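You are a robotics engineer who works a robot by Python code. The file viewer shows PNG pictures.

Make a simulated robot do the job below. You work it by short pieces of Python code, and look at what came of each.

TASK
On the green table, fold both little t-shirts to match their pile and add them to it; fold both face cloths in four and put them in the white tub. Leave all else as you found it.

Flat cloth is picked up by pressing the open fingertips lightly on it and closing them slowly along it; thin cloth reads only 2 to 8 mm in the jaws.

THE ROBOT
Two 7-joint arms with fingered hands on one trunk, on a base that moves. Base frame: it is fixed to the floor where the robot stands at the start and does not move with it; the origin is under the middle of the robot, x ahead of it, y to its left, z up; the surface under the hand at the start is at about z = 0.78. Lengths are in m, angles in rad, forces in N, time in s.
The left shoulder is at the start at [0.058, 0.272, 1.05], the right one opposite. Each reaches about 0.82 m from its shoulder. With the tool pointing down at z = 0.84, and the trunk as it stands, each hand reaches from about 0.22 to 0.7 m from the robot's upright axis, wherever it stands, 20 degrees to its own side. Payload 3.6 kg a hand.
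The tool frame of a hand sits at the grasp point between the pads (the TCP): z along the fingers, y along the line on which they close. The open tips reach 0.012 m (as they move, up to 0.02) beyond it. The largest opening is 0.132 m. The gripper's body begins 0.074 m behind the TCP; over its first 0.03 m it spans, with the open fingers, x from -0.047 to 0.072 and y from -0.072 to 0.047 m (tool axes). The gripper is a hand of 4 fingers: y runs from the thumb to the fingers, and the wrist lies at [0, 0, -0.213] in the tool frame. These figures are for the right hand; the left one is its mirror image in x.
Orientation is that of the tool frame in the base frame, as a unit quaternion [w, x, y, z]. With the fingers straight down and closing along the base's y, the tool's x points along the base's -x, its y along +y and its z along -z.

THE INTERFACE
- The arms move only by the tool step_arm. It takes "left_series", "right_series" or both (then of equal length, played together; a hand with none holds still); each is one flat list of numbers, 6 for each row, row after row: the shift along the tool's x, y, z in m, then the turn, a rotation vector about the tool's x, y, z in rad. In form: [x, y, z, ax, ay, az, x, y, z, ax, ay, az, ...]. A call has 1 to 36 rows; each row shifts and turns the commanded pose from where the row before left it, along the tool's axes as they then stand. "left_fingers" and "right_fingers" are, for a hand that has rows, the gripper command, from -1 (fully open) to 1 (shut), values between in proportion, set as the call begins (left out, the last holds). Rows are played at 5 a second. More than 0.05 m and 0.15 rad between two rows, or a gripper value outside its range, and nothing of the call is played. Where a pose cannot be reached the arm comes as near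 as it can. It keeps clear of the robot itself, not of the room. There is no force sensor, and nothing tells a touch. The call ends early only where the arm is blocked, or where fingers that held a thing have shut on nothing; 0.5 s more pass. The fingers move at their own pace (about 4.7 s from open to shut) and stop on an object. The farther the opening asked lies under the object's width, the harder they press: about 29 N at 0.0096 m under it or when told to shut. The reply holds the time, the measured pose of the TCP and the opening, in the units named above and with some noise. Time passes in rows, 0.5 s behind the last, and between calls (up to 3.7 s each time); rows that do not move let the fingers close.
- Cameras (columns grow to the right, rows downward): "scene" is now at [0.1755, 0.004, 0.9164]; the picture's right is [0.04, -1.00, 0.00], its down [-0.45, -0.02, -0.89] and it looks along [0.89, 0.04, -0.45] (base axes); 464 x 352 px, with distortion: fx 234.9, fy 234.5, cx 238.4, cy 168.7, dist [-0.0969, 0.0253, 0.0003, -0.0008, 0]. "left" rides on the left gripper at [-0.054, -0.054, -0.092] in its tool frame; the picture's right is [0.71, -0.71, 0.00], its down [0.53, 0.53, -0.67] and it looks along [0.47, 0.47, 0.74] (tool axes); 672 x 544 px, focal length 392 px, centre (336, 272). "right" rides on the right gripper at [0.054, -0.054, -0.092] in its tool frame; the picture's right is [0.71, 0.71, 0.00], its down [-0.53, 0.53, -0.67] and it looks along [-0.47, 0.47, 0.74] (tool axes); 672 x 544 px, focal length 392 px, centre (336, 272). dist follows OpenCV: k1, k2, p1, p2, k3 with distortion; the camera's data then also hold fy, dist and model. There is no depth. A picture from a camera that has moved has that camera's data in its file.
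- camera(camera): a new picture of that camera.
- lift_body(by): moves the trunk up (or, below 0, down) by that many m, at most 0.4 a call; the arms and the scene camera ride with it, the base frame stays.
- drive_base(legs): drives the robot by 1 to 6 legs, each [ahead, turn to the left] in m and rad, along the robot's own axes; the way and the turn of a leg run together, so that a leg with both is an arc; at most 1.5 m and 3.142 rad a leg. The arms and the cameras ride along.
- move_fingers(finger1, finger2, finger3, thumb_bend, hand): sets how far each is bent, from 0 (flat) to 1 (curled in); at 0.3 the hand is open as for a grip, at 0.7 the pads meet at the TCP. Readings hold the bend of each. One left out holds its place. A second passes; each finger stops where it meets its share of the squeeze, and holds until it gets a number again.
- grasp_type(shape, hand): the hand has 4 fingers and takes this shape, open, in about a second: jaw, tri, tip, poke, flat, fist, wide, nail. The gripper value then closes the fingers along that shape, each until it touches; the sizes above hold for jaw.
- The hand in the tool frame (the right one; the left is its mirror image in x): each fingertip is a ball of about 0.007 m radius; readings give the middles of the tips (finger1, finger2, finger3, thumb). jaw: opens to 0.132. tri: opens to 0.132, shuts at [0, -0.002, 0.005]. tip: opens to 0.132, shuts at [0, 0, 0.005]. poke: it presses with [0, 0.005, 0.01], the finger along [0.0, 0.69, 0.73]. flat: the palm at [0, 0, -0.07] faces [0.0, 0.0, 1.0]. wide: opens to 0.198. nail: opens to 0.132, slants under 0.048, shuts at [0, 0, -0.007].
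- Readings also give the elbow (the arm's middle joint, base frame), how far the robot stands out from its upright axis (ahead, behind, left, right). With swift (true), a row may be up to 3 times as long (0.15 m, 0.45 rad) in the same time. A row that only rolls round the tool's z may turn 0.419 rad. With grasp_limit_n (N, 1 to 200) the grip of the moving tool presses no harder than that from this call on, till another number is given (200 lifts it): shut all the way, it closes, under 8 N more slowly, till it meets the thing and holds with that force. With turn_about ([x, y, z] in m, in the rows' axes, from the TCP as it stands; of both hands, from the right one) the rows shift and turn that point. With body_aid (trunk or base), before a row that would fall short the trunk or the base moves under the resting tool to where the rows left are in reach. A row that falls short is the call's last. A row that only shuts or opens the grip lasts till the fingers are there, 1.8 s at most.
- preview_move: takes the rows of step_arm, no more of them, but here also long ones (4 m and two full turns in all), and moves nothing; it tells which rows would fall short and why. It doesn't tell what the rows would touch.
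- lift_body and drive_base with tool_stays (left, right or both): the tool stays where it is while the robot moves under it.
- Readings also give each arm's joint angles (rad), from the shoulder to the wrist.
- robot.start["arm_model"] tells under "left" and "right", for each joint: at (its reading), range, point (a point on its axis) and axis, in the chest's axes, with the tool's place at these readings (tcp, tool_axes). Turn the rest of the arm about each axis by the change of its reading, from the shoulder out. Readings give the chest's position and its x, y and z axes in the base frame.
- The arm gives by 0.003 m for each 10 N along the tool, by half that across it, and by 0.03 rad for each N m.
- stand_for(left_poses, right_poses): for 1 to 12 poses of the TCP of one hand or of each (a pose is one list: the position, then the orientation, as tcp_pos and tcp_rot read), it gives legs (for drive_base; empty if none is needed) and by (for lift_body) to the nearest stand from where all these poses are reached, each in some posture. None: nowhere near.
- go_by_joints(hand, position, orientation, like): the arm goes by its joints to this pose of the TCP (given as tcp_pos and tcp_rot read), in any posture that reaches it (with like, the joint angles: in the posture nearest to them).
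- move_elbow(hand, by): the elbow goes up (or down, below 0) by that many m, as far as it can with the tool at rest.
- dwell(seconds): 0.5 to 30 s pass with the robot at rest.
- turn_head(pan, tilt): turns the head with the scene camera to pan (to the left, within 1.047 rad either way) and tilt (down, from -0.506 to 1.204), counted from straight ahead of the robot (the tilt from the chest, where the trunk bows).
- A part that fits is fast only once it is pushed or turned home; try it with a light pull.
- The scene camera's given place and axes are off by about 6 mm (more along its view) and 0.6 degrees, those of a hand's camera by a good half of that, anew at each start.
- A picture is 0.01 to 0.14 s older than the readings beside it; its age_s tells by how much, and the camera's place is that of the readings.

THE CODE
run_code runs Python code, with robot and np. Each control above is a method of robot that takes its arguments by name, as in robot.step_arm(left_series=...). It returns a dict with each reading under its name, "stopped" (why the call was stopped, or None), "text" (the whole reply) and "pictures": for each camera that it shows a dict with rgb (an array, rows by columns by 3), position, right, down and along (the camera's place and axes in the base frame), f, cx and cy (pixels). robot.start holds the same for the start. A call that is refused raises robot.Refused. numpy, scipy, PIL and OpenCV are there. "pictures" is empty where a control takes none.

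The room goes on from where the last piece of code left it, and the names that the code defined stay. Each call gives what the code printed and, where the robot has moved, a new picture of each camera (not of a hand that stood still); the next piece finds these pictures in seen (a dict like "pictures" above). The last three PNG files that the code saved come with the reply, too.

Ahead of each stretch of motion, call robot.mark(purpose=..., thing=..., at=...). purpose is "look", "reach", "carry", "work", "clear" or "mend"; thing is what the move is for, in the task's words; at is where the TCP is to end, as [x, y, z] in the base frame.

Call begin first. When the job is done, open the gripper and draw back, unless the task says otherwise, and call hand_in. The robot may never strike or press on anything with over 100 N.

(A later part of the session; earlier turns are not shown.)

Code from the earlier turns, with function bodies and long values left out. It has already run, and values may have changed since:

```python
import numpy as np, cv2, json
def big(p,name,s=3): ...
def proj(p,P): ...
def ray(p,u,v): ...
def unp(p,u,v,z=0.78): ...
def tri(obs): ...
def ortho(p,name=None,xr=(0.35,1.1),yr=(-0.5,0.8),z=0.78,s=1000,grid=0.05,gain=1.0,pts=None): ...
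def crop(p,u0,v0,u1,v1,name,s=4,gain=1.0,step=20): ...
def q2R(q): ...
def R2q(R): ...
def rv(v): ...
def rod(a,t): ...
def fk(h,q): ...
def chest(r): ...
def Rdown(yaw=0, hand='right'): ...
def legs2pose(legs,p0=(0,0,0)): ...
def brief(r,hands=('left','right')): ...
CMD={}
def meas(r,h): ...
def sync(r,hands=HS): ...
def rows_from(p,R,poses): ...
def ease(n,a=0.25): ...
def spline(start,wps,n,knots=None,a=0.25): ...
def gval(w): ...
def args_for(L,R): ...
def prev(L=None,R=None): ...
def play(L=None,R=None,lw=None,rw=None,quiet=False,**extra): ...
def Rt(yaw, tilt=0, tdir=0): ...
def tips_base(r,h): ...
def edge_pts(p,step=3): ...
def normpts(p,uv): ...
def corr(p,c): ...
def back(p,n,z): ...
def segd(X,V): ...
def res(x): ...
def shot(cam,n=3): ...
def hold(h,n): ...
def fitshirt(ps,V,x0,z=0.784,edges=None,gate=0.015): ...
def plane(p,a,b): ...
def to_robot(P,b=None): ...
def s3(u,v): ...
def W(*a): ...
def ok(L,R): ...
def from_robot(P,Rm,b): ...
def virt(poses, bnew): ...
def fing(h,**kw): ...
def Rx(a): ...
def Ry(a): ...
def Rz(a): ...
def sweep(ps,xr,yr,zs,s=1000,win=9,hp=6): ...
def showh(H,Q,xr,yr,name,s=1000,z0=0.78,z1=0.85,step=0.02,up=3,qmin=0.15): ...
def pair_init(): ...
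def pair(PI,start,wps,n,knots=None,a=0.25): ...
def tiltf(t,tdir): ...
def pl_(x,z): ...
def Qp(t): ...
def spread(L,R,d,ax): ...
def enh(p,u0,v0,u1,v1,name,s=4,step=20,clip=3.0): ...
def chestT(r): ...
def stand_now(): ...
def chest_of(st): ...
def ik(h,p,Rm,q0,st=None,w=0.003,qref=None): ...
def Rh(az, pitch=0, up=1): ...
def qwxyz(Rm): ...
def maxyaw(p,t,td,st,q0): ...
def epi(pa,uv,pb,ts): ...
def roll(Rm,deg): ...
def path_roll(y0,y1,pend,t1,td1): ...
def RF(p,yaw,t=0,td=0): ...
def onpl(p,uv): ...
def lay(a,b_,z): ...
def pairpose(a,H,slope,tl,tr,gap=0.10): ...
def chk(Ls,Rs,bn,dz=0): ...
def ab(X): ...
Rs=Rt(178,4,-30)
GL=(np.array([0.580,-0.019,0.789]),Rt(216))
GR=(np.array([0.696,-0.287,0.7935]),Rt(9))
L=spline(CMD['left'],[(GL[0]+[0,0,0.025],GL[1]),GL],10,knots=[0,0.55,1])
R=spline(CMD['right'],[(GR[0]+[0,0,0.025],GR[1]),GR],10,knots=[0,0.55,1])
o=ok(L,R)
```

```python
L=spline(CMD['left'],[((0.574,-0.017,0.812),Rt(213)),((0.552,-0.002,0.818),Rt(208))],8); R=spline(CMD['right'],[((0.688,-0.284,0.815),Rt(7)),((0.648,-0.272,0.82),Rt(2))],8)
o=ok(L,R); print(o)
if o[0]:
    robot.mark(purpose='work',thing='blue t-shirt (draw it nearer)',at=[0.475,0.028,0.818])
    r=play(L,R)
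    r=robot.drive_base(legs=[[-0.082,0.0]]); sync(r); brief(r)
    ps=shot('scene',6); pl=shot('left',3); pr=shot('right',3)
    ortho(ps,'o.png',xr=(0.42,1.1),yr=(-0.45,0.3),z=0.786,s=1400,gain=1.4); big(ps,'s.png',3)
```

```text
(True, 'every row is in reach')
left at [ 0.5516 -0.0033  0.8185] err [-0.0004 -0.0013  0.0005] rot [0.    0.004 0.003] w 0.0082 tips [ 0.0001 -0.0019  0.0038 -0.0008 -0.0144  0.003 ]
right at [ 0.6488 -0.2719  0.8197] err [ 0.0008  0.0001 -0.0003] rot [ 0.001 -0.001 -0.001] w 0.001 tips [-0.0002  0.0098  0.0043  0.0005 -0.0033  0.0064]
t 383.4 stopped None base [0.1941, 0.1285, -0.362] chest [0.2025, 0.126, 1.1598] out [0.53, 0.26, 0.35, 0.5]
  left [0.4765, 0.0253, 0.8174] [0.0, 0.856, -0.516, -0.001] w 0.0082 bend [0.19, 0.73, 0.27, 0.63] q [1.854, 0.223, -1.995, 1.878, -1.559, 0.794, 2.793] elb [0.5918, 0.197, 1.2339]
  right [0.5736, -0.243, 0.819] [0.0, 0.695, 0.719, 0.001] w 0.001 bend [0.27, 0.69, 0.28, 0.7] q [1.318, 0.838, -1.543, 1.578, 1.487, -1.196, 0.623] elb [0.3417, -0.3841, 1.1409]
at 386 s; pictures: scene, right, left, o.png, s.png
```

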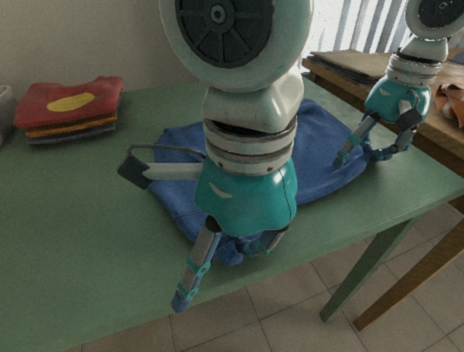

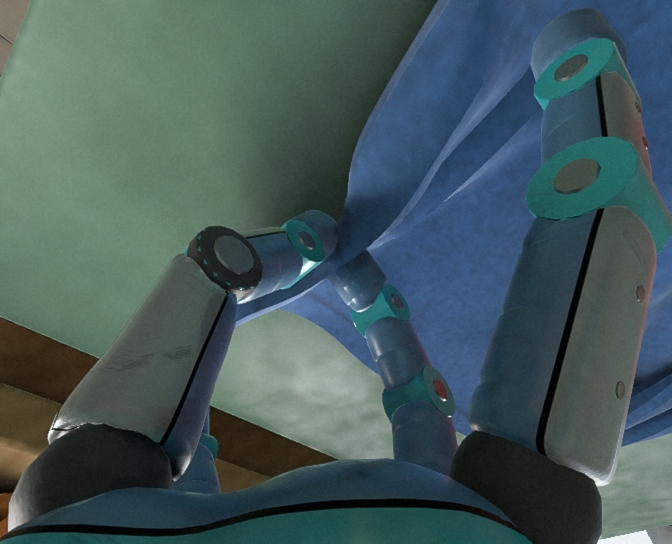

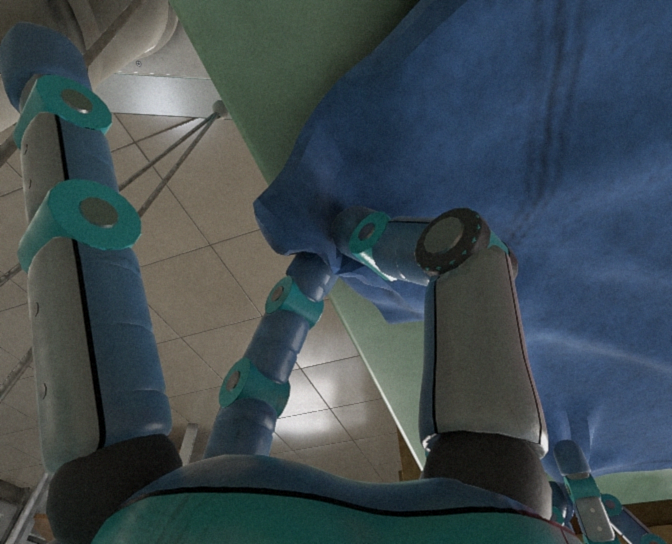

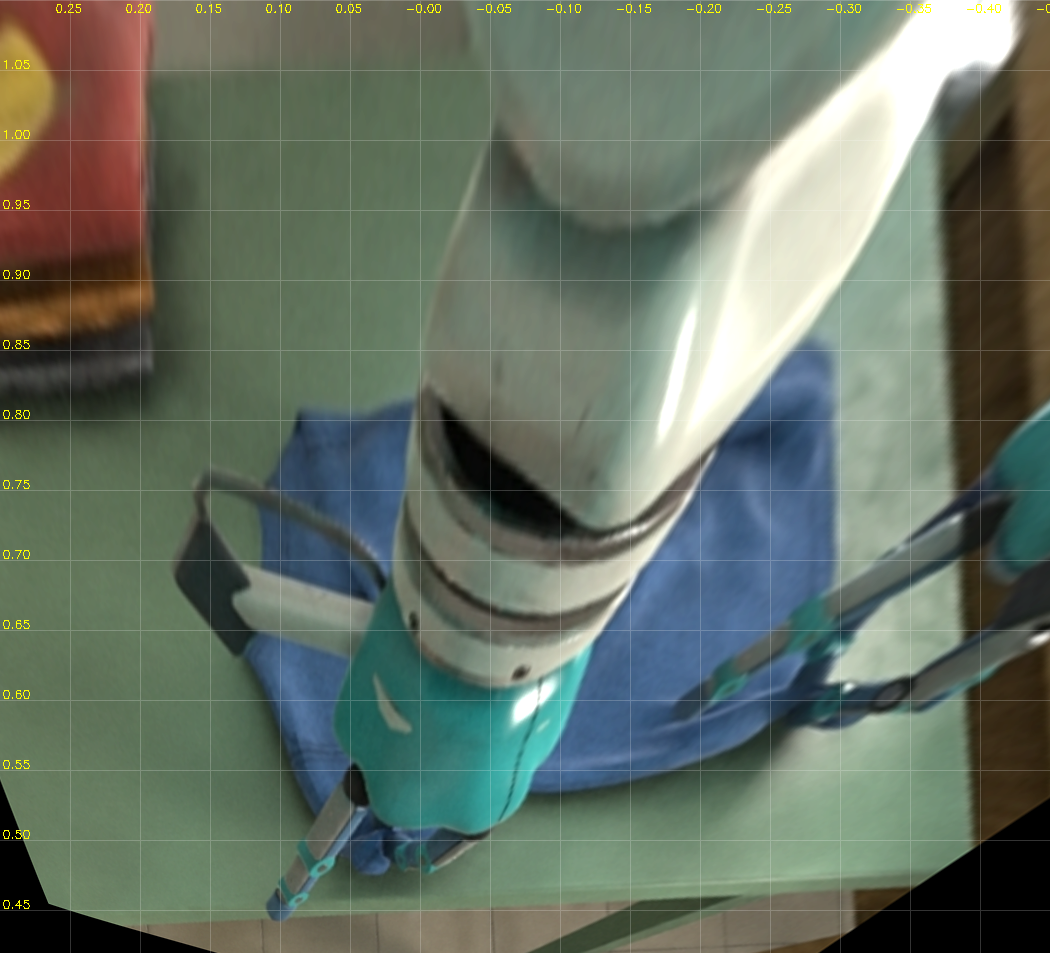

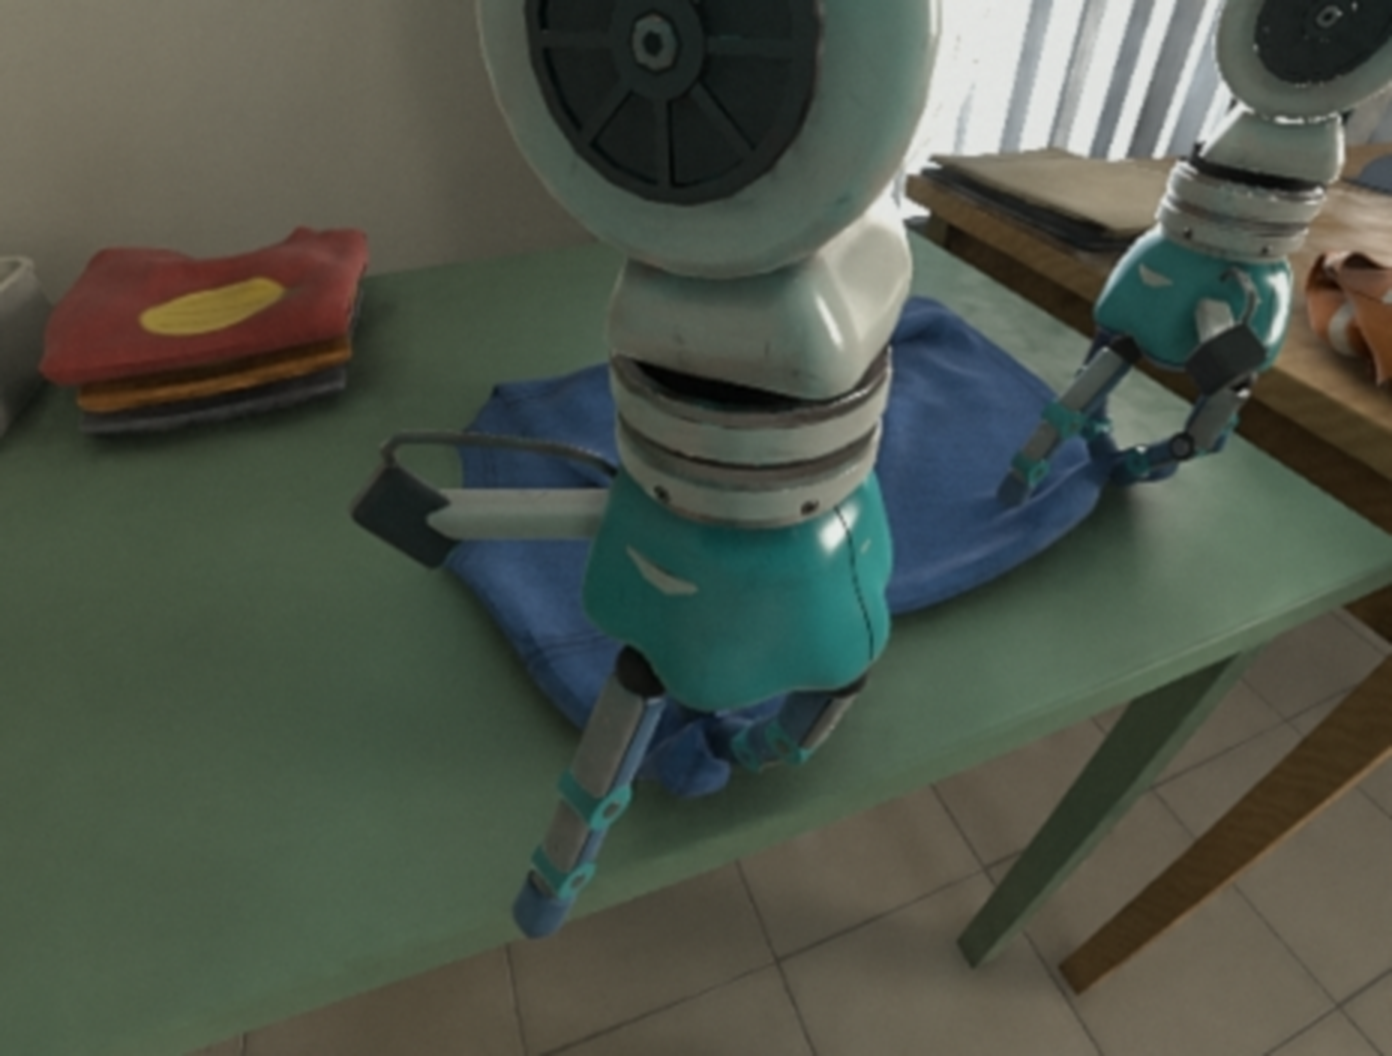

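```python
L=spline(CMD['left'],[((0.53,0.026,0.866),Rt(198)),((0.60,0.027,0.898),Rt(182,5,180))],12,knots=[0,0.48,1])
R=spline(CMD['right'],[((0.587,-0.245,0.833),Rt(1)),((0.607,-0.246,0.842),Rt(0,4,180))],12,knots=[0,0.48,1])
o=ok(L,R); print(o)
bn=(0.274,0.098,-0.36)
FL=[((0.67,0.027,0.868),Rt(163,16,170)),((0.724,0.027,0.824),Rt(150,24,160))]; FR=[((0.632,-0.247,0.835),Rt(-1,18,180)),((0.648,-0.247,0.816),Rt(-2,28,180))]
print(chk(W(*FL),W(*FR),bn))
if o[0]:
    robot.mark(purpose='work',thing='blue t-shirt (fold the near side in)',at=[0.724,0.027,0.824])
    r=play(L,R)
    r=robot.drive_base(legs=[[0.085,0.0]],tool_stays='both'); sync(r); brief(r)
    L=spline(CMD['left'],FL,14); R=spline(CMD['right'],FR,14); o=ok(L,R); print(o)
    if o[0]:
        r=play(L,R); brief(r)
    ps=shot('scene',6); pl=shot('left',3); pr=shot('right',3)
    ortho(ps,'o.png',xr=(0.42,1.1),yr=(-0.45,0.3),z=0.788,s=1400,gain=1.4); big(ps,'s.png',3)
```

```text
(True, 'every row is in reach')
(True, 'every row is in reach')
left at [0.6    0.0275 0.8979] err [ 0.      0.0005 -0.0001] rot [-0.001 -0.002  0.003] w 0.0082 tips [ 0.0001 -0.0019  0.0038 -0.0008 -0.0144  0.003 ]
right at [ 0.6071 -0.2458  0.8426] err [0.0001 0.0002 0.0006] rot [ 0.001  0.002 -0.   ] w 0.001 tips [-0.0012  0.009   0.0042  0.0005 -0.0033  0.0064]
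t 391.7 stopped None base [0.2738, 0.0983, -0.361] chest [0.2817, 0.0962, 1.1592] out [0.49, 0.26, 0.37, 0.51]
  left [0.5991, 0.0263, 0.8982] [0.03, 0.716, -0.696, -0.03] w 0.0082 bend [0.18, 0.73, 0.27, 0.63] q [1.873, 0.543, -1.859, 1.981, -1.347, 0.93, 2.035] elb [0.704, 0.2521, 1.2722]
  right [0.6055, -0.2468, 0.842] [-0.025, 0.708, 0.705, -0.025] w 0.001 bend [0.27, 0.69, 0.28, 0.7] q [1.353, 0.892, -1.545, 1.778, 1.518, -1.276, 0.799] elb [0.413, -0.4231, 1.156]
(True, 'every row is in reach')
left at [0.7239 0.0276 0.8239] err [-0.0001  0.0006 -0.0001] rot [ 0.001 -0.003  0.001] w 0.0082 tips [ 0.0001 -0.0019  0.0038  0.0005 -0.0142  0.0038]
right at [ 0.6477 -0.2465  0.8157] err [-0.0003  0.0005 -0.0003] rot [0.001 0.003 0.005] w 0.001 tips [-0.0012  0.009   0.0042  0.0005 -0.004   0.0061]
t 395.4 stopped None base [0.2737, 0.0984, -0.361] chest [0.2817, 0.0963, 1.1592] out [0.62, 0.26, 0.37, 0.39]
  left [0.7239, 0.0276, 0.8239] [-0.132, -0.49, 0.847, 0.159] w 0.0082 bend [0.18, 0.73, 0.27, 0.63] q [1.491, 0.41, -1.737, 1.112, -1.065, 1.372, 0.691] elb [0.7129, 0.244, 1.1429]
  right [0.6477, -0.2465, 0.8157] [-0.169, 0.696, 0.676, -0.175] w 0.001 bend [0.27, 0.7, 0.28, 0.7] q [1.353, 0.464, -1.559, 0.965, 1.791, -1.653, 0.401] elb [0.488, -0.3241, 1.1099]
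at 401 s; pictures: scene, right, left, o.png, s.png
```

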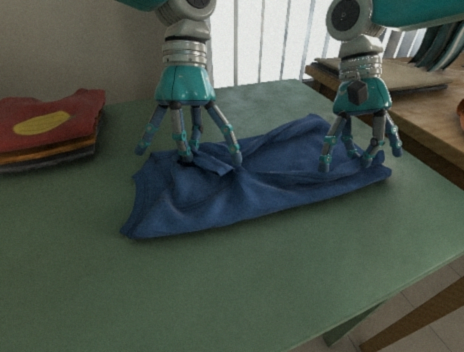

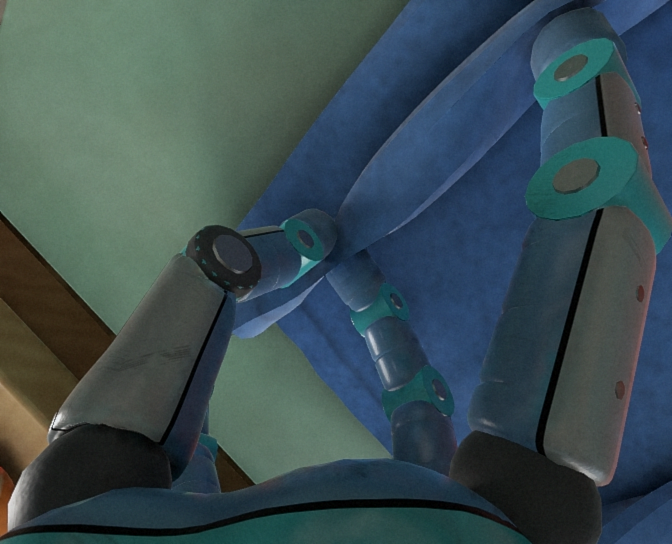

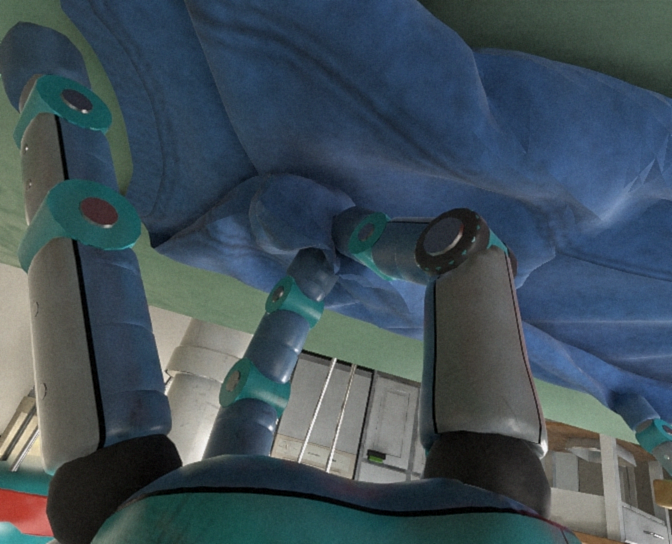

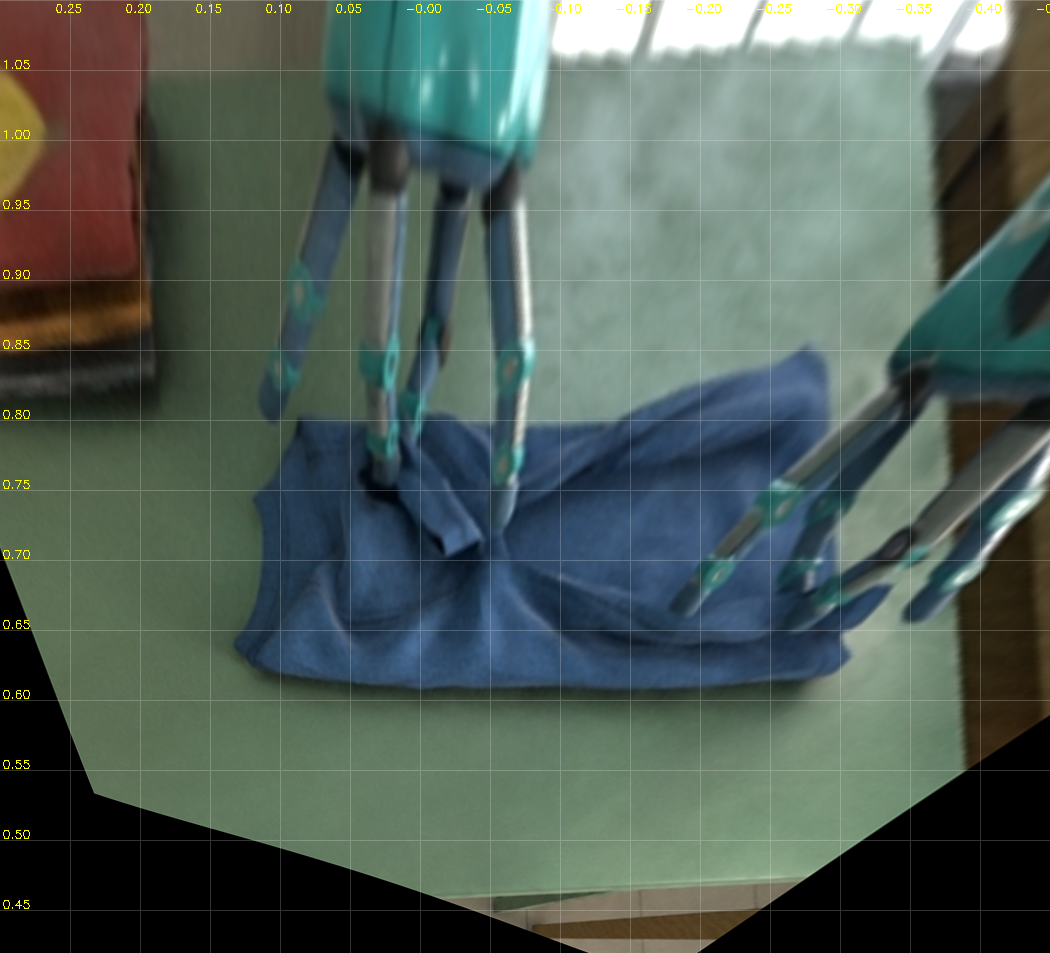

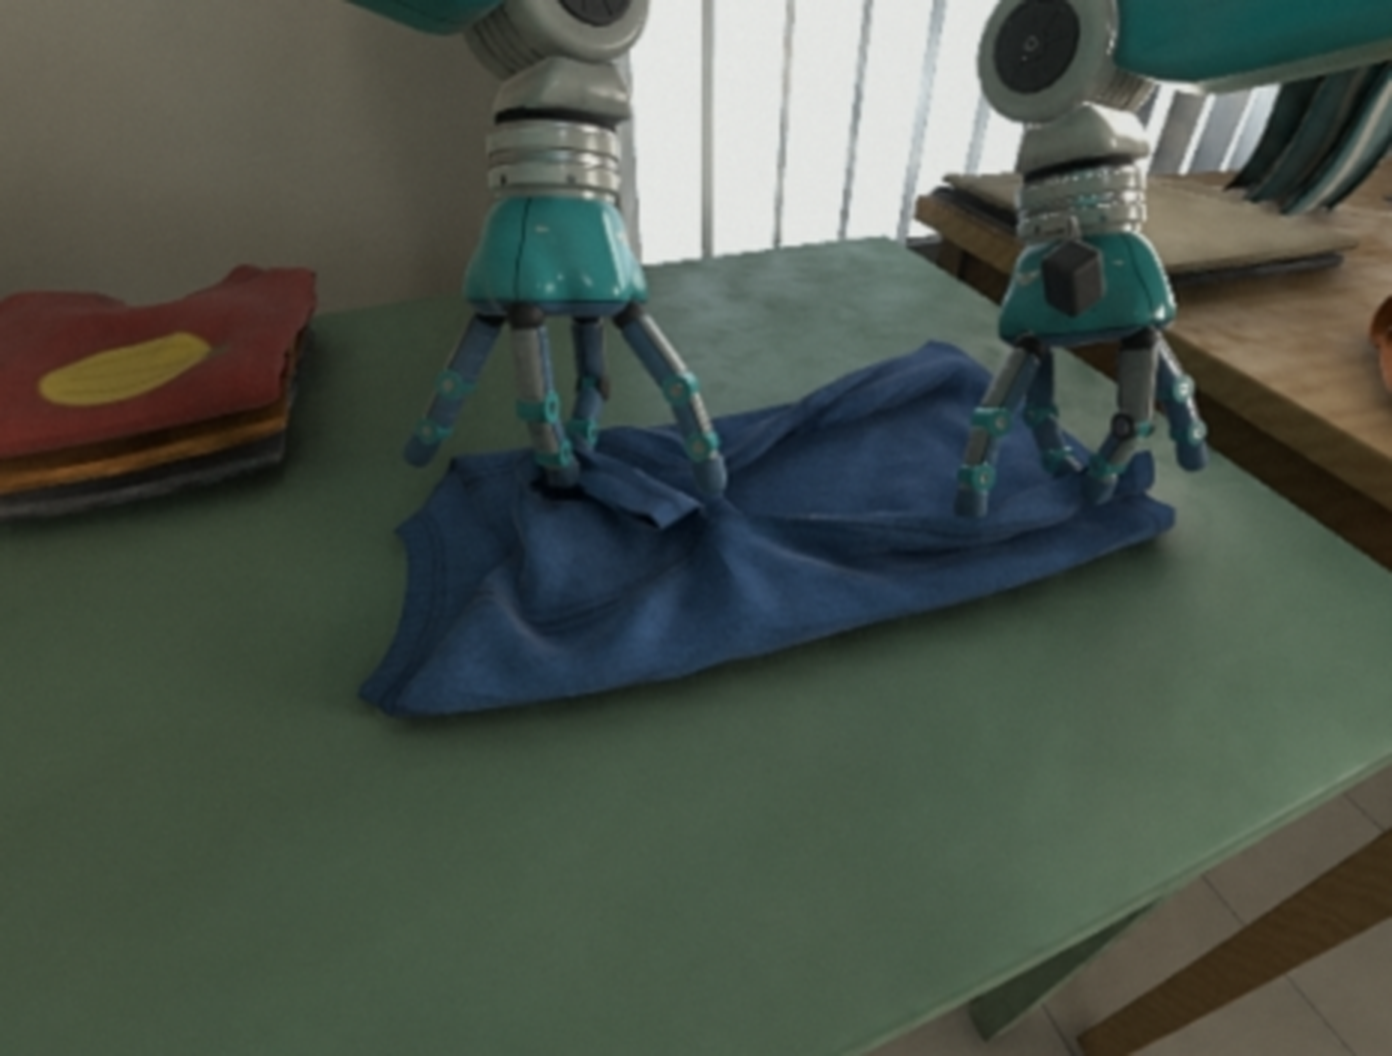

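```python
kn=[0,0.3,0.75,1]
L=hold('left',3)+spline(CMD['left'],[((0.716,0.022,0.818),Rt(152,6,-20)),((0.778,0.0,0.817),Rt(156,13,-20)),((0.785,0.01,0.87),Rt(165,10,-20))],21,knots=kn)
R=hold('right',3)+spline(CMD['right'],[((0.643,-0.25,0.815),Rt(-2,4,0)),((0.712,-0.255,0.812),Rt(-2,12,0)),((0.75,-0.258,0.875),Rt(0,12,0))],21,knots=kn)
o=ok(L,R); print(o)
if o[0]:
    robot.mark(purpose='work',thing='blue t-shirt (stroke the folded side flat)',at=[0.778,0.0,0.817])
    r=play(L,R,lw=0.036,rw=0.036)
    ps=shot('scene',6); pl=shot('left',3); pr=shot('right',3)
    ortho(pr,'or.png',xr=(0.6,1.0),yr=(-0.40,-0.08),z=0.79,s=2500,gain=1.3); big(ps,'s.png',3)
```

```text
(True, 'every row is in reach')
left at [0.7846 0.0103 0.8697] err [-0.0004  0.0003 -0.0003] rot [ 0.002 -0.001 -0.003] w 0.0357 tips [ 0.0006  0.025   0.006   0.0003 -0.0257  0.0055]
right at [ 0.7501 -0.2578  0.8746] err [ 0.0001  0.0002 -0.0004] rot [ 0.003 -0.    -0.001] w 0.036 tips [-0.0001  0.0247  0.0059  0.0003 -0.025   0.0051]
at 412 s; pictures: scene, right, left, or.png, s.png
```

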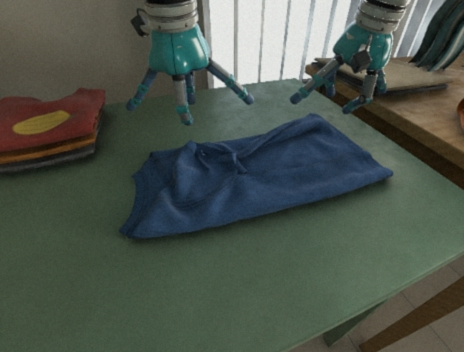

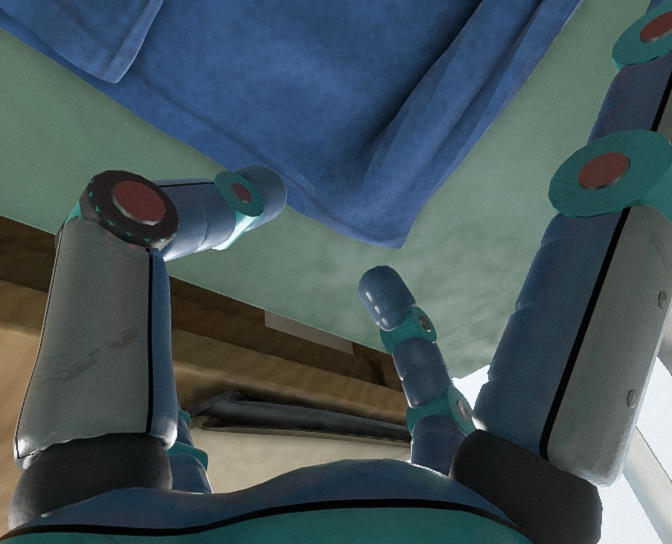

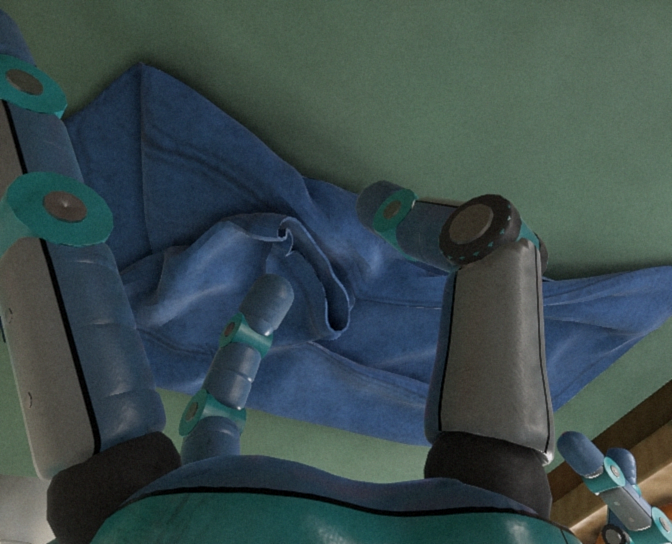

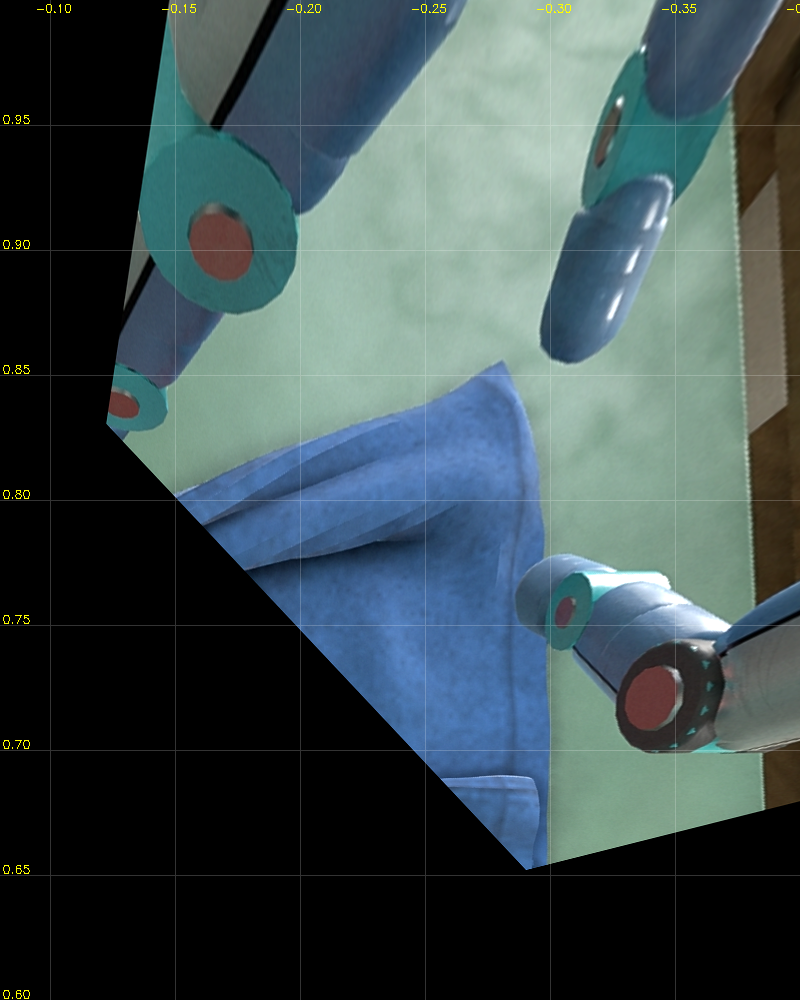

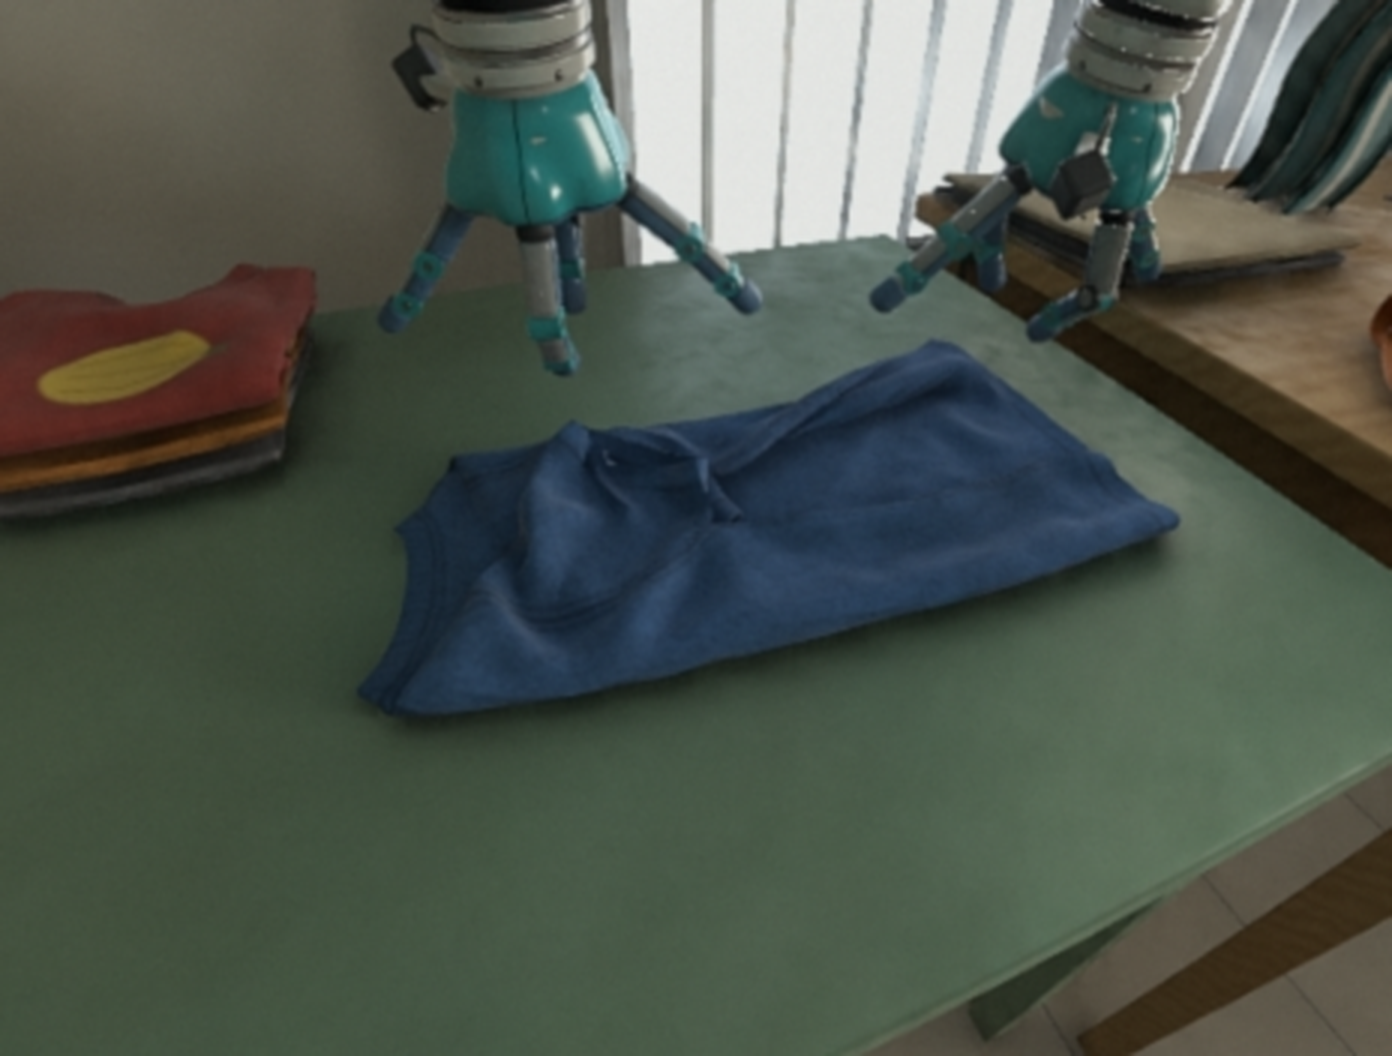

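```python
for a,b_ in [((191,141),(283,217)),((246,173),(335,339)),((234,153),(349,300)),((151,153),(141,63))]:
    print(tri([(ps,*a),(pl,*b_)]))
enh(ps,110,120,290,250,'s.png',s=6,clip=2.0,step=10); enh(pl,100,130,430,420,'l.png',s=3,clip=2.5)
for bn,dz in [((0.293,0.093,-0.25),0),((0.293,0.093,-0.25),0.04),((0.29,0.094,-0.28),0.04)]:
    print(bn,dz)
    print(' C',chk(None,W(((0.819,-0.26,0.793),Rt(19))),bn,dz))
    print(' grasp',chk(W(((0.765,0.063,0.794),Rt(180,8,180))),W(((0.63,0.075,0.797),Rt(0,8,0))),bn,dz))
    print(' top',chk(W(((0.765,0.175,0.98),tiltf(30,90)@Rt(180,8,180))),W(((0.63,0.185,0.98),tiltf(30,90)@Rt(0,8,0))),bn,dz))
    print(' end',chk(W(((0.765,-0.07,0.822),Rt(180,8,180))),W(((0.63,-0.06,0.826),Rt(0,8,0))),bn,dz))
```

```text
(array([0.7708, 0.0154, 0.8163]), [array([-0.9,  0.3]), array([3.3, 1.6])])
(array([ 0.6932, -0.058 ,  0.7902]), [array([-0.5,  0.3]), array([1.2, 0.7])])
(array([ 0.7323, -0.047 ,  0.8023]), [array([-2.2,  1.5]), array([6.6, 3.9])])
(array([0.796 , 0.0877, 0.7895]), [array([-1.3,  0. ]), array([6.2, 3. ])])
(0.293, 0.093, -0.25) 0
 C (True, 'every row is in reach')
 grasp (True, 'every row is in reach')
 top (True, 'every row is in reach')
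 end (True, 'every row is in reach')
(0.293, 0.093, -0.25) 0.04
 C (True, 'every row is in reach')
 grasp (True, 'every row is in reach')
 top (True, 'every row is in reach')
 end (True, 'every row is in reach')
(0.29, 0.094, -0.28) 0.04
 C (True, 'every row is in reach')
 grasp (True, 'every row is in reach')
 top (True, 'every row is in reach')
 end (True, 'every row is in reach')
at 412 s; pictures: scene, s.png, l.png
```

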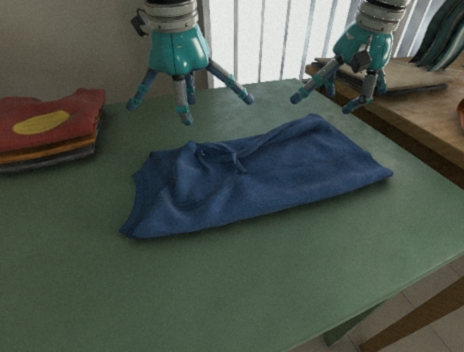

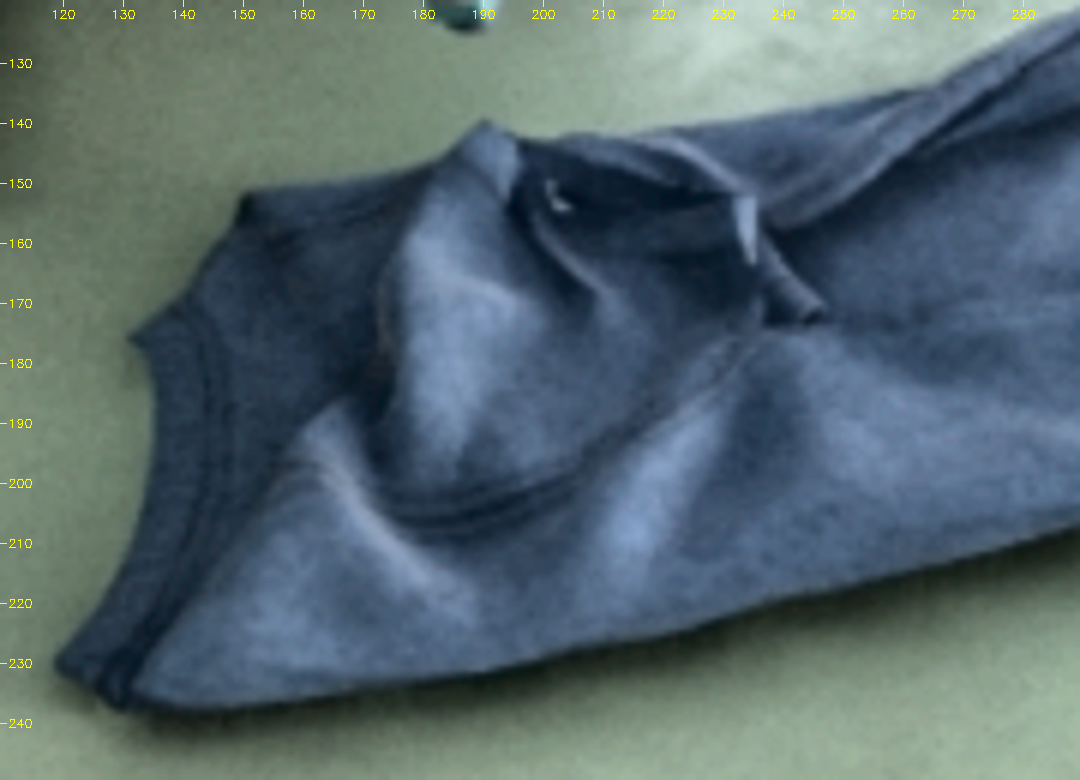

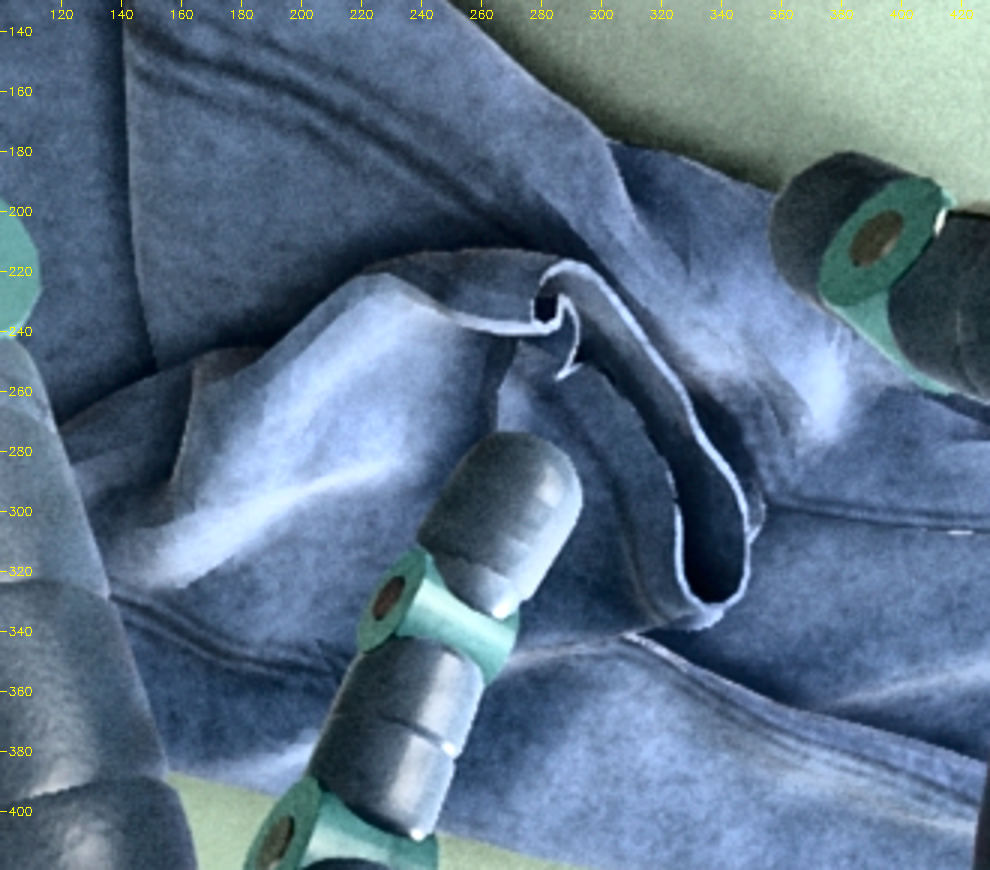

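```python
robot.mark(purpose='reach',thing='blue t-shirt (far hem corner)',at=[0.819,-0.26,0.793])
r=robot.drive_base(legs=[[0.02,0.11]]); sync(r); brief(r,())
GR=(np.array([0.819,-0.260,0.7935]),Rt(19))
R=spline(CMD['right'],[(GR[0]+[-0.004,0,0.04],GR[1]),GR],16,knots=[0,0.6,1])
L=spline(CMD['left'],[((0.728,0.02,0.845),Rt(152,0,0)),((0.742,0.014,0.813),Rt(152,3,-28)),((0.764,0.002,0.805),Rt(152,5,-28))],16,knots=[0,0.5,0.75,1])
o=ok(L,R); print(o)
if o[0]:
    r=play(L,R)
    L=spline(CMD['left'],[((0.765,0.004,0.835),Rt(155,5,-28)),((0.768,0.06,0.885),Rt(180,8,180))],10,knots=[0,0.35,1])
    r=play(L,hold('right',10),rw=0.0); brief(r)
    ps=shot('scene',4); big(ps,'s.png',3)
```

```text
t 413.5 stopped None base [0.2933, 0.0871, -0.255] chest [0.3003, 0.0852, 1.1585] out [0.62, 0.26, 0.39, 0.46]
(True, 'every row is in reach')
left at [0.7652 0.0018 0.8052] err [ 0.0012 -0.0002  0.0002] rot [0.004 0.003 0.001] w 0.0357 tips [ 0.0006  0.025   0.006   0.0003 -0.0257  0.0055]
right at [ 0.8193 -0.2606  0.7976] err [ 0.0003 -0.0006  0.0041] rot [-0.004  0.005 -0.001] w 0.0357 tips [-0.0004  0.0246  0.0046  0.0003 -0.025   0.0051]
left at [0.7686 0.06   0.8852] err [0.0006 0.     0.0002] rot [-0.003  0.002 -0.004] w 0.0357 tips [ 0.0006  0.025   0.006   0.0003 -0.0257  0.0055]
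right at [ 0.8199 -0.2594  0.7986] err [0.0009 0.0006 0.0051] rot [ 0.    -0.003 -0.001] w 0.0007 tips [ 0.0001  0.005   0.0063 -0.0001 -0.0088  0.0041]
t 420.4 stopped None base [0.2933, 0.0871, -0.255] chest [0.2993, 0.0857, 1.1583] out [0.65, 0.25, 0.4, 0.39]
  left [0.7686, 0.06, 0.8852] [-0.051, -0.704, 0.707, 0.049] w 0.0357 bend [0.09, 0.59, 0.06, 0.59] q [1.66, 0.585, -1.751, 1.447, -1.208, 1.173, 1.311] elb [0.7182, 0.3149, 1.211]
  right [0.8199, -0.2594, 0.7986] [0.001, 0.581, 0.814, 0.001] w 0.0007 bend [0.13, 0.71, 0.13, 0.67] q [1.321, 0.466, -1.463, 0.768, 1.597, -1.253, -0.033] elb [0.5491, -0.3119, 1.102]
at 421 s; pictures: scene, right, left, s.png
```

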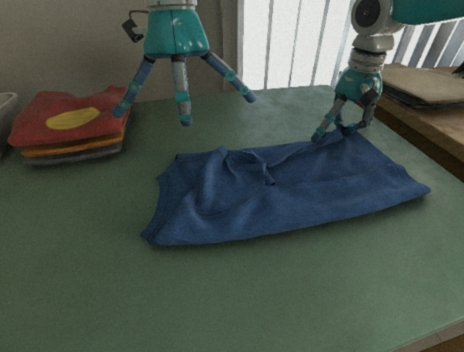

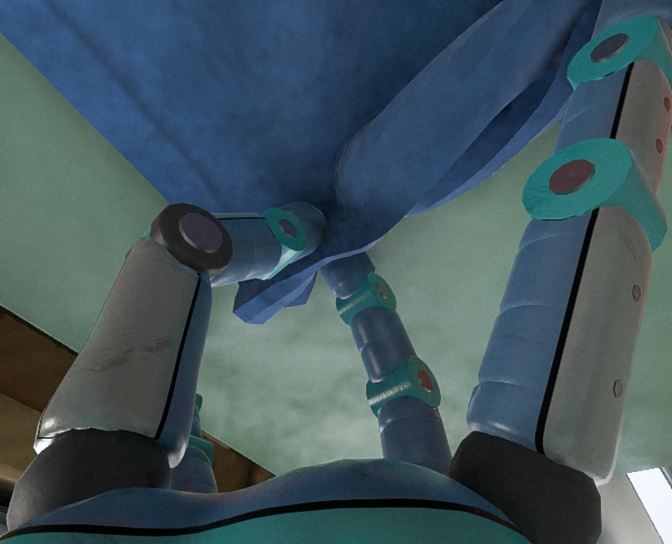

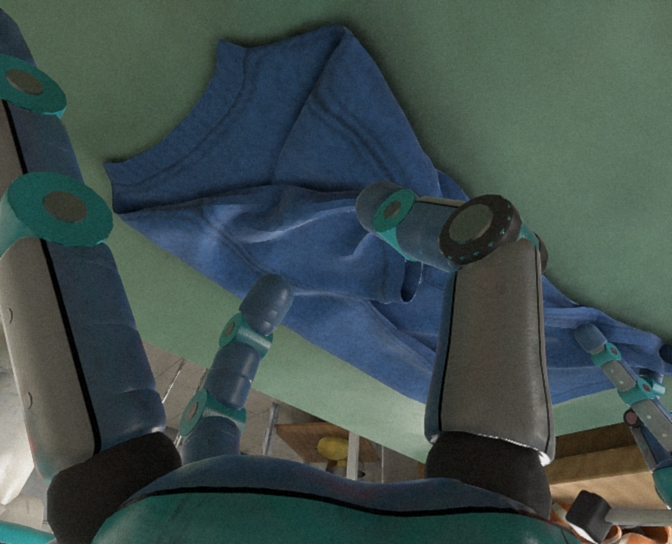

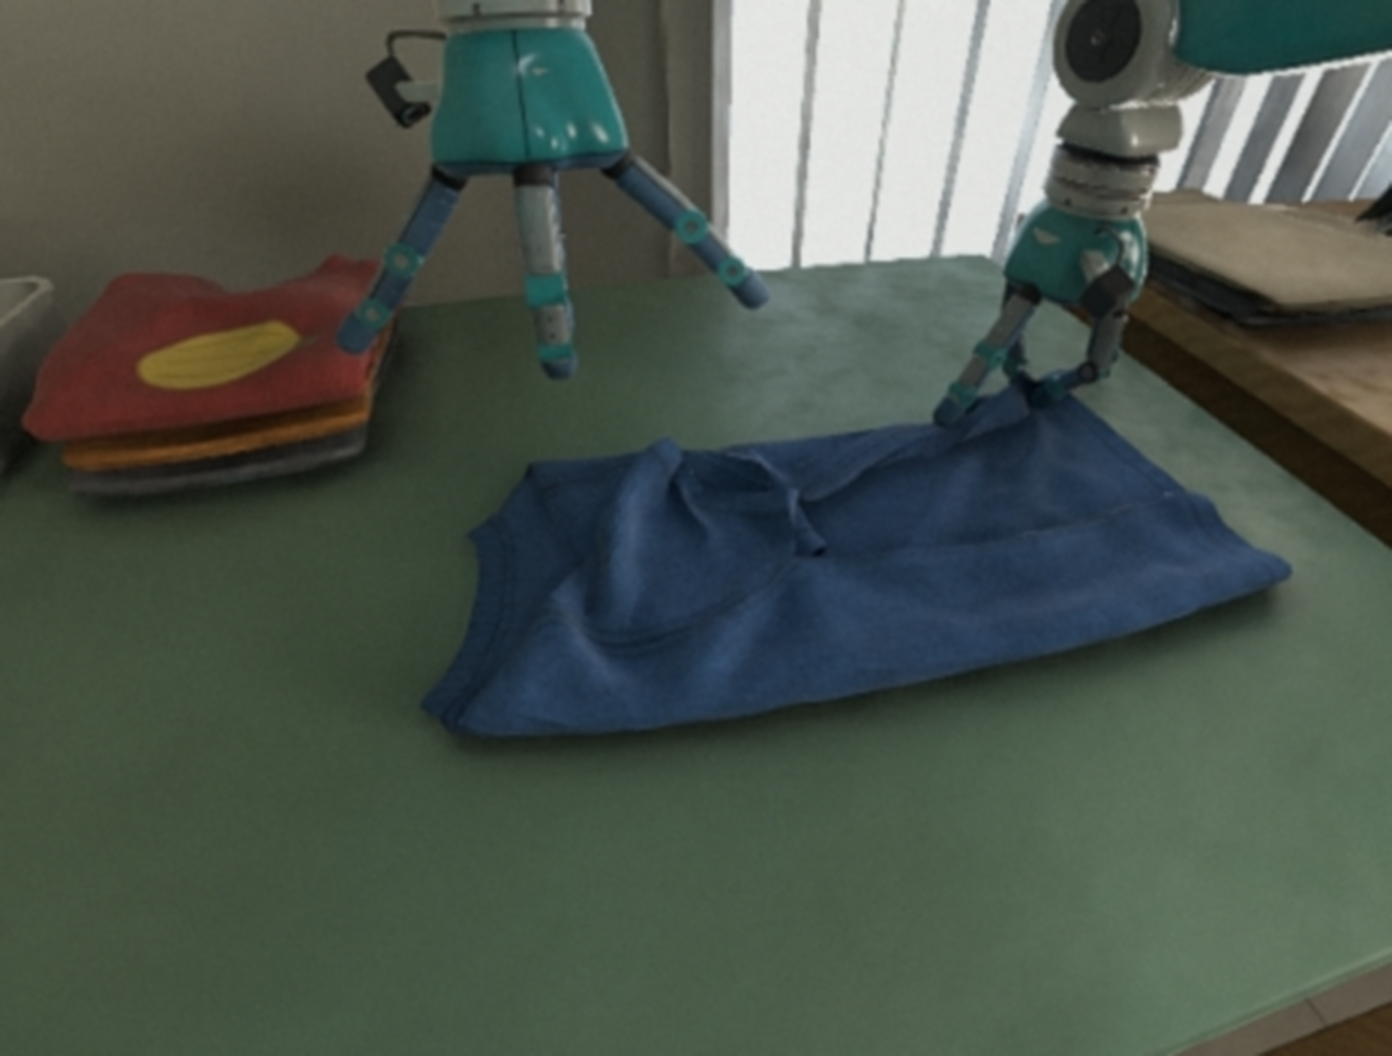

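```python
R=spline(CMD['right'],[((0.812,-0.259,0.826),Rt(14,4,0)),((0.786,-0.258,0.842),Rt(6,12,0)),((0.762,-0.258,0.834),Rt(1,22,0)),((0.747,-0.258,0.817),Rt(-2,28,0))],18,knots=[0,0.28,0.55,0.8,1])
o=ok(None,R); print(o)
if o[0]:
    robot.mark(purpose='work',thing='blue t-shirt (fold the far hem corner in)',at=[0.747,-0.258,0.817])
    r=play(None,R)
    pr0=shot('right',2); big(pr0,'r0.png',1)
    R=hold('right',3)+spline(CMD['right'],[((0.752,-0.258,0.816),Rt(-2,4,180)),((0.686,-0.256,0.8135),Rt(-2,12,180)),((0.66,-0.22,0.88),Rt(0,8,180))],21,knots=[0,0.3,0.72,1])
    r=play(None,R,rw=0.036)
    ps=shot('scene',6); pr=shot('right',3); pl=shot('left',3)
    ortho(ps,'o.png',xr=(0.5,0.95),yr=(-0.4,0.25),z=0.789,s=1800,gain=1.4); big(ps,'s.png',3)
```

```text
(True, 'every row is in reach')
right at [ 0.7475 -0.259   0.8167] err [ 0.0005 -0.001  -0.0003] rot [0.    0.002 0.004] w 0.0003 tips [ 0.0001  0.005   0.0063  0.0002 -0.0075  0.0042]
right at [ 0.6605 -0.2214  0.8794] err [ 0.0005 -0.0014 -0.0006] rot [-0.    -0.004 -0.004] w 0.0371 tips [-0.0002  0.0251  0.004   0.     -0.0242  0.0053]
at 430 s; pictures: scene, right, r0.png, o.png, s.png
```

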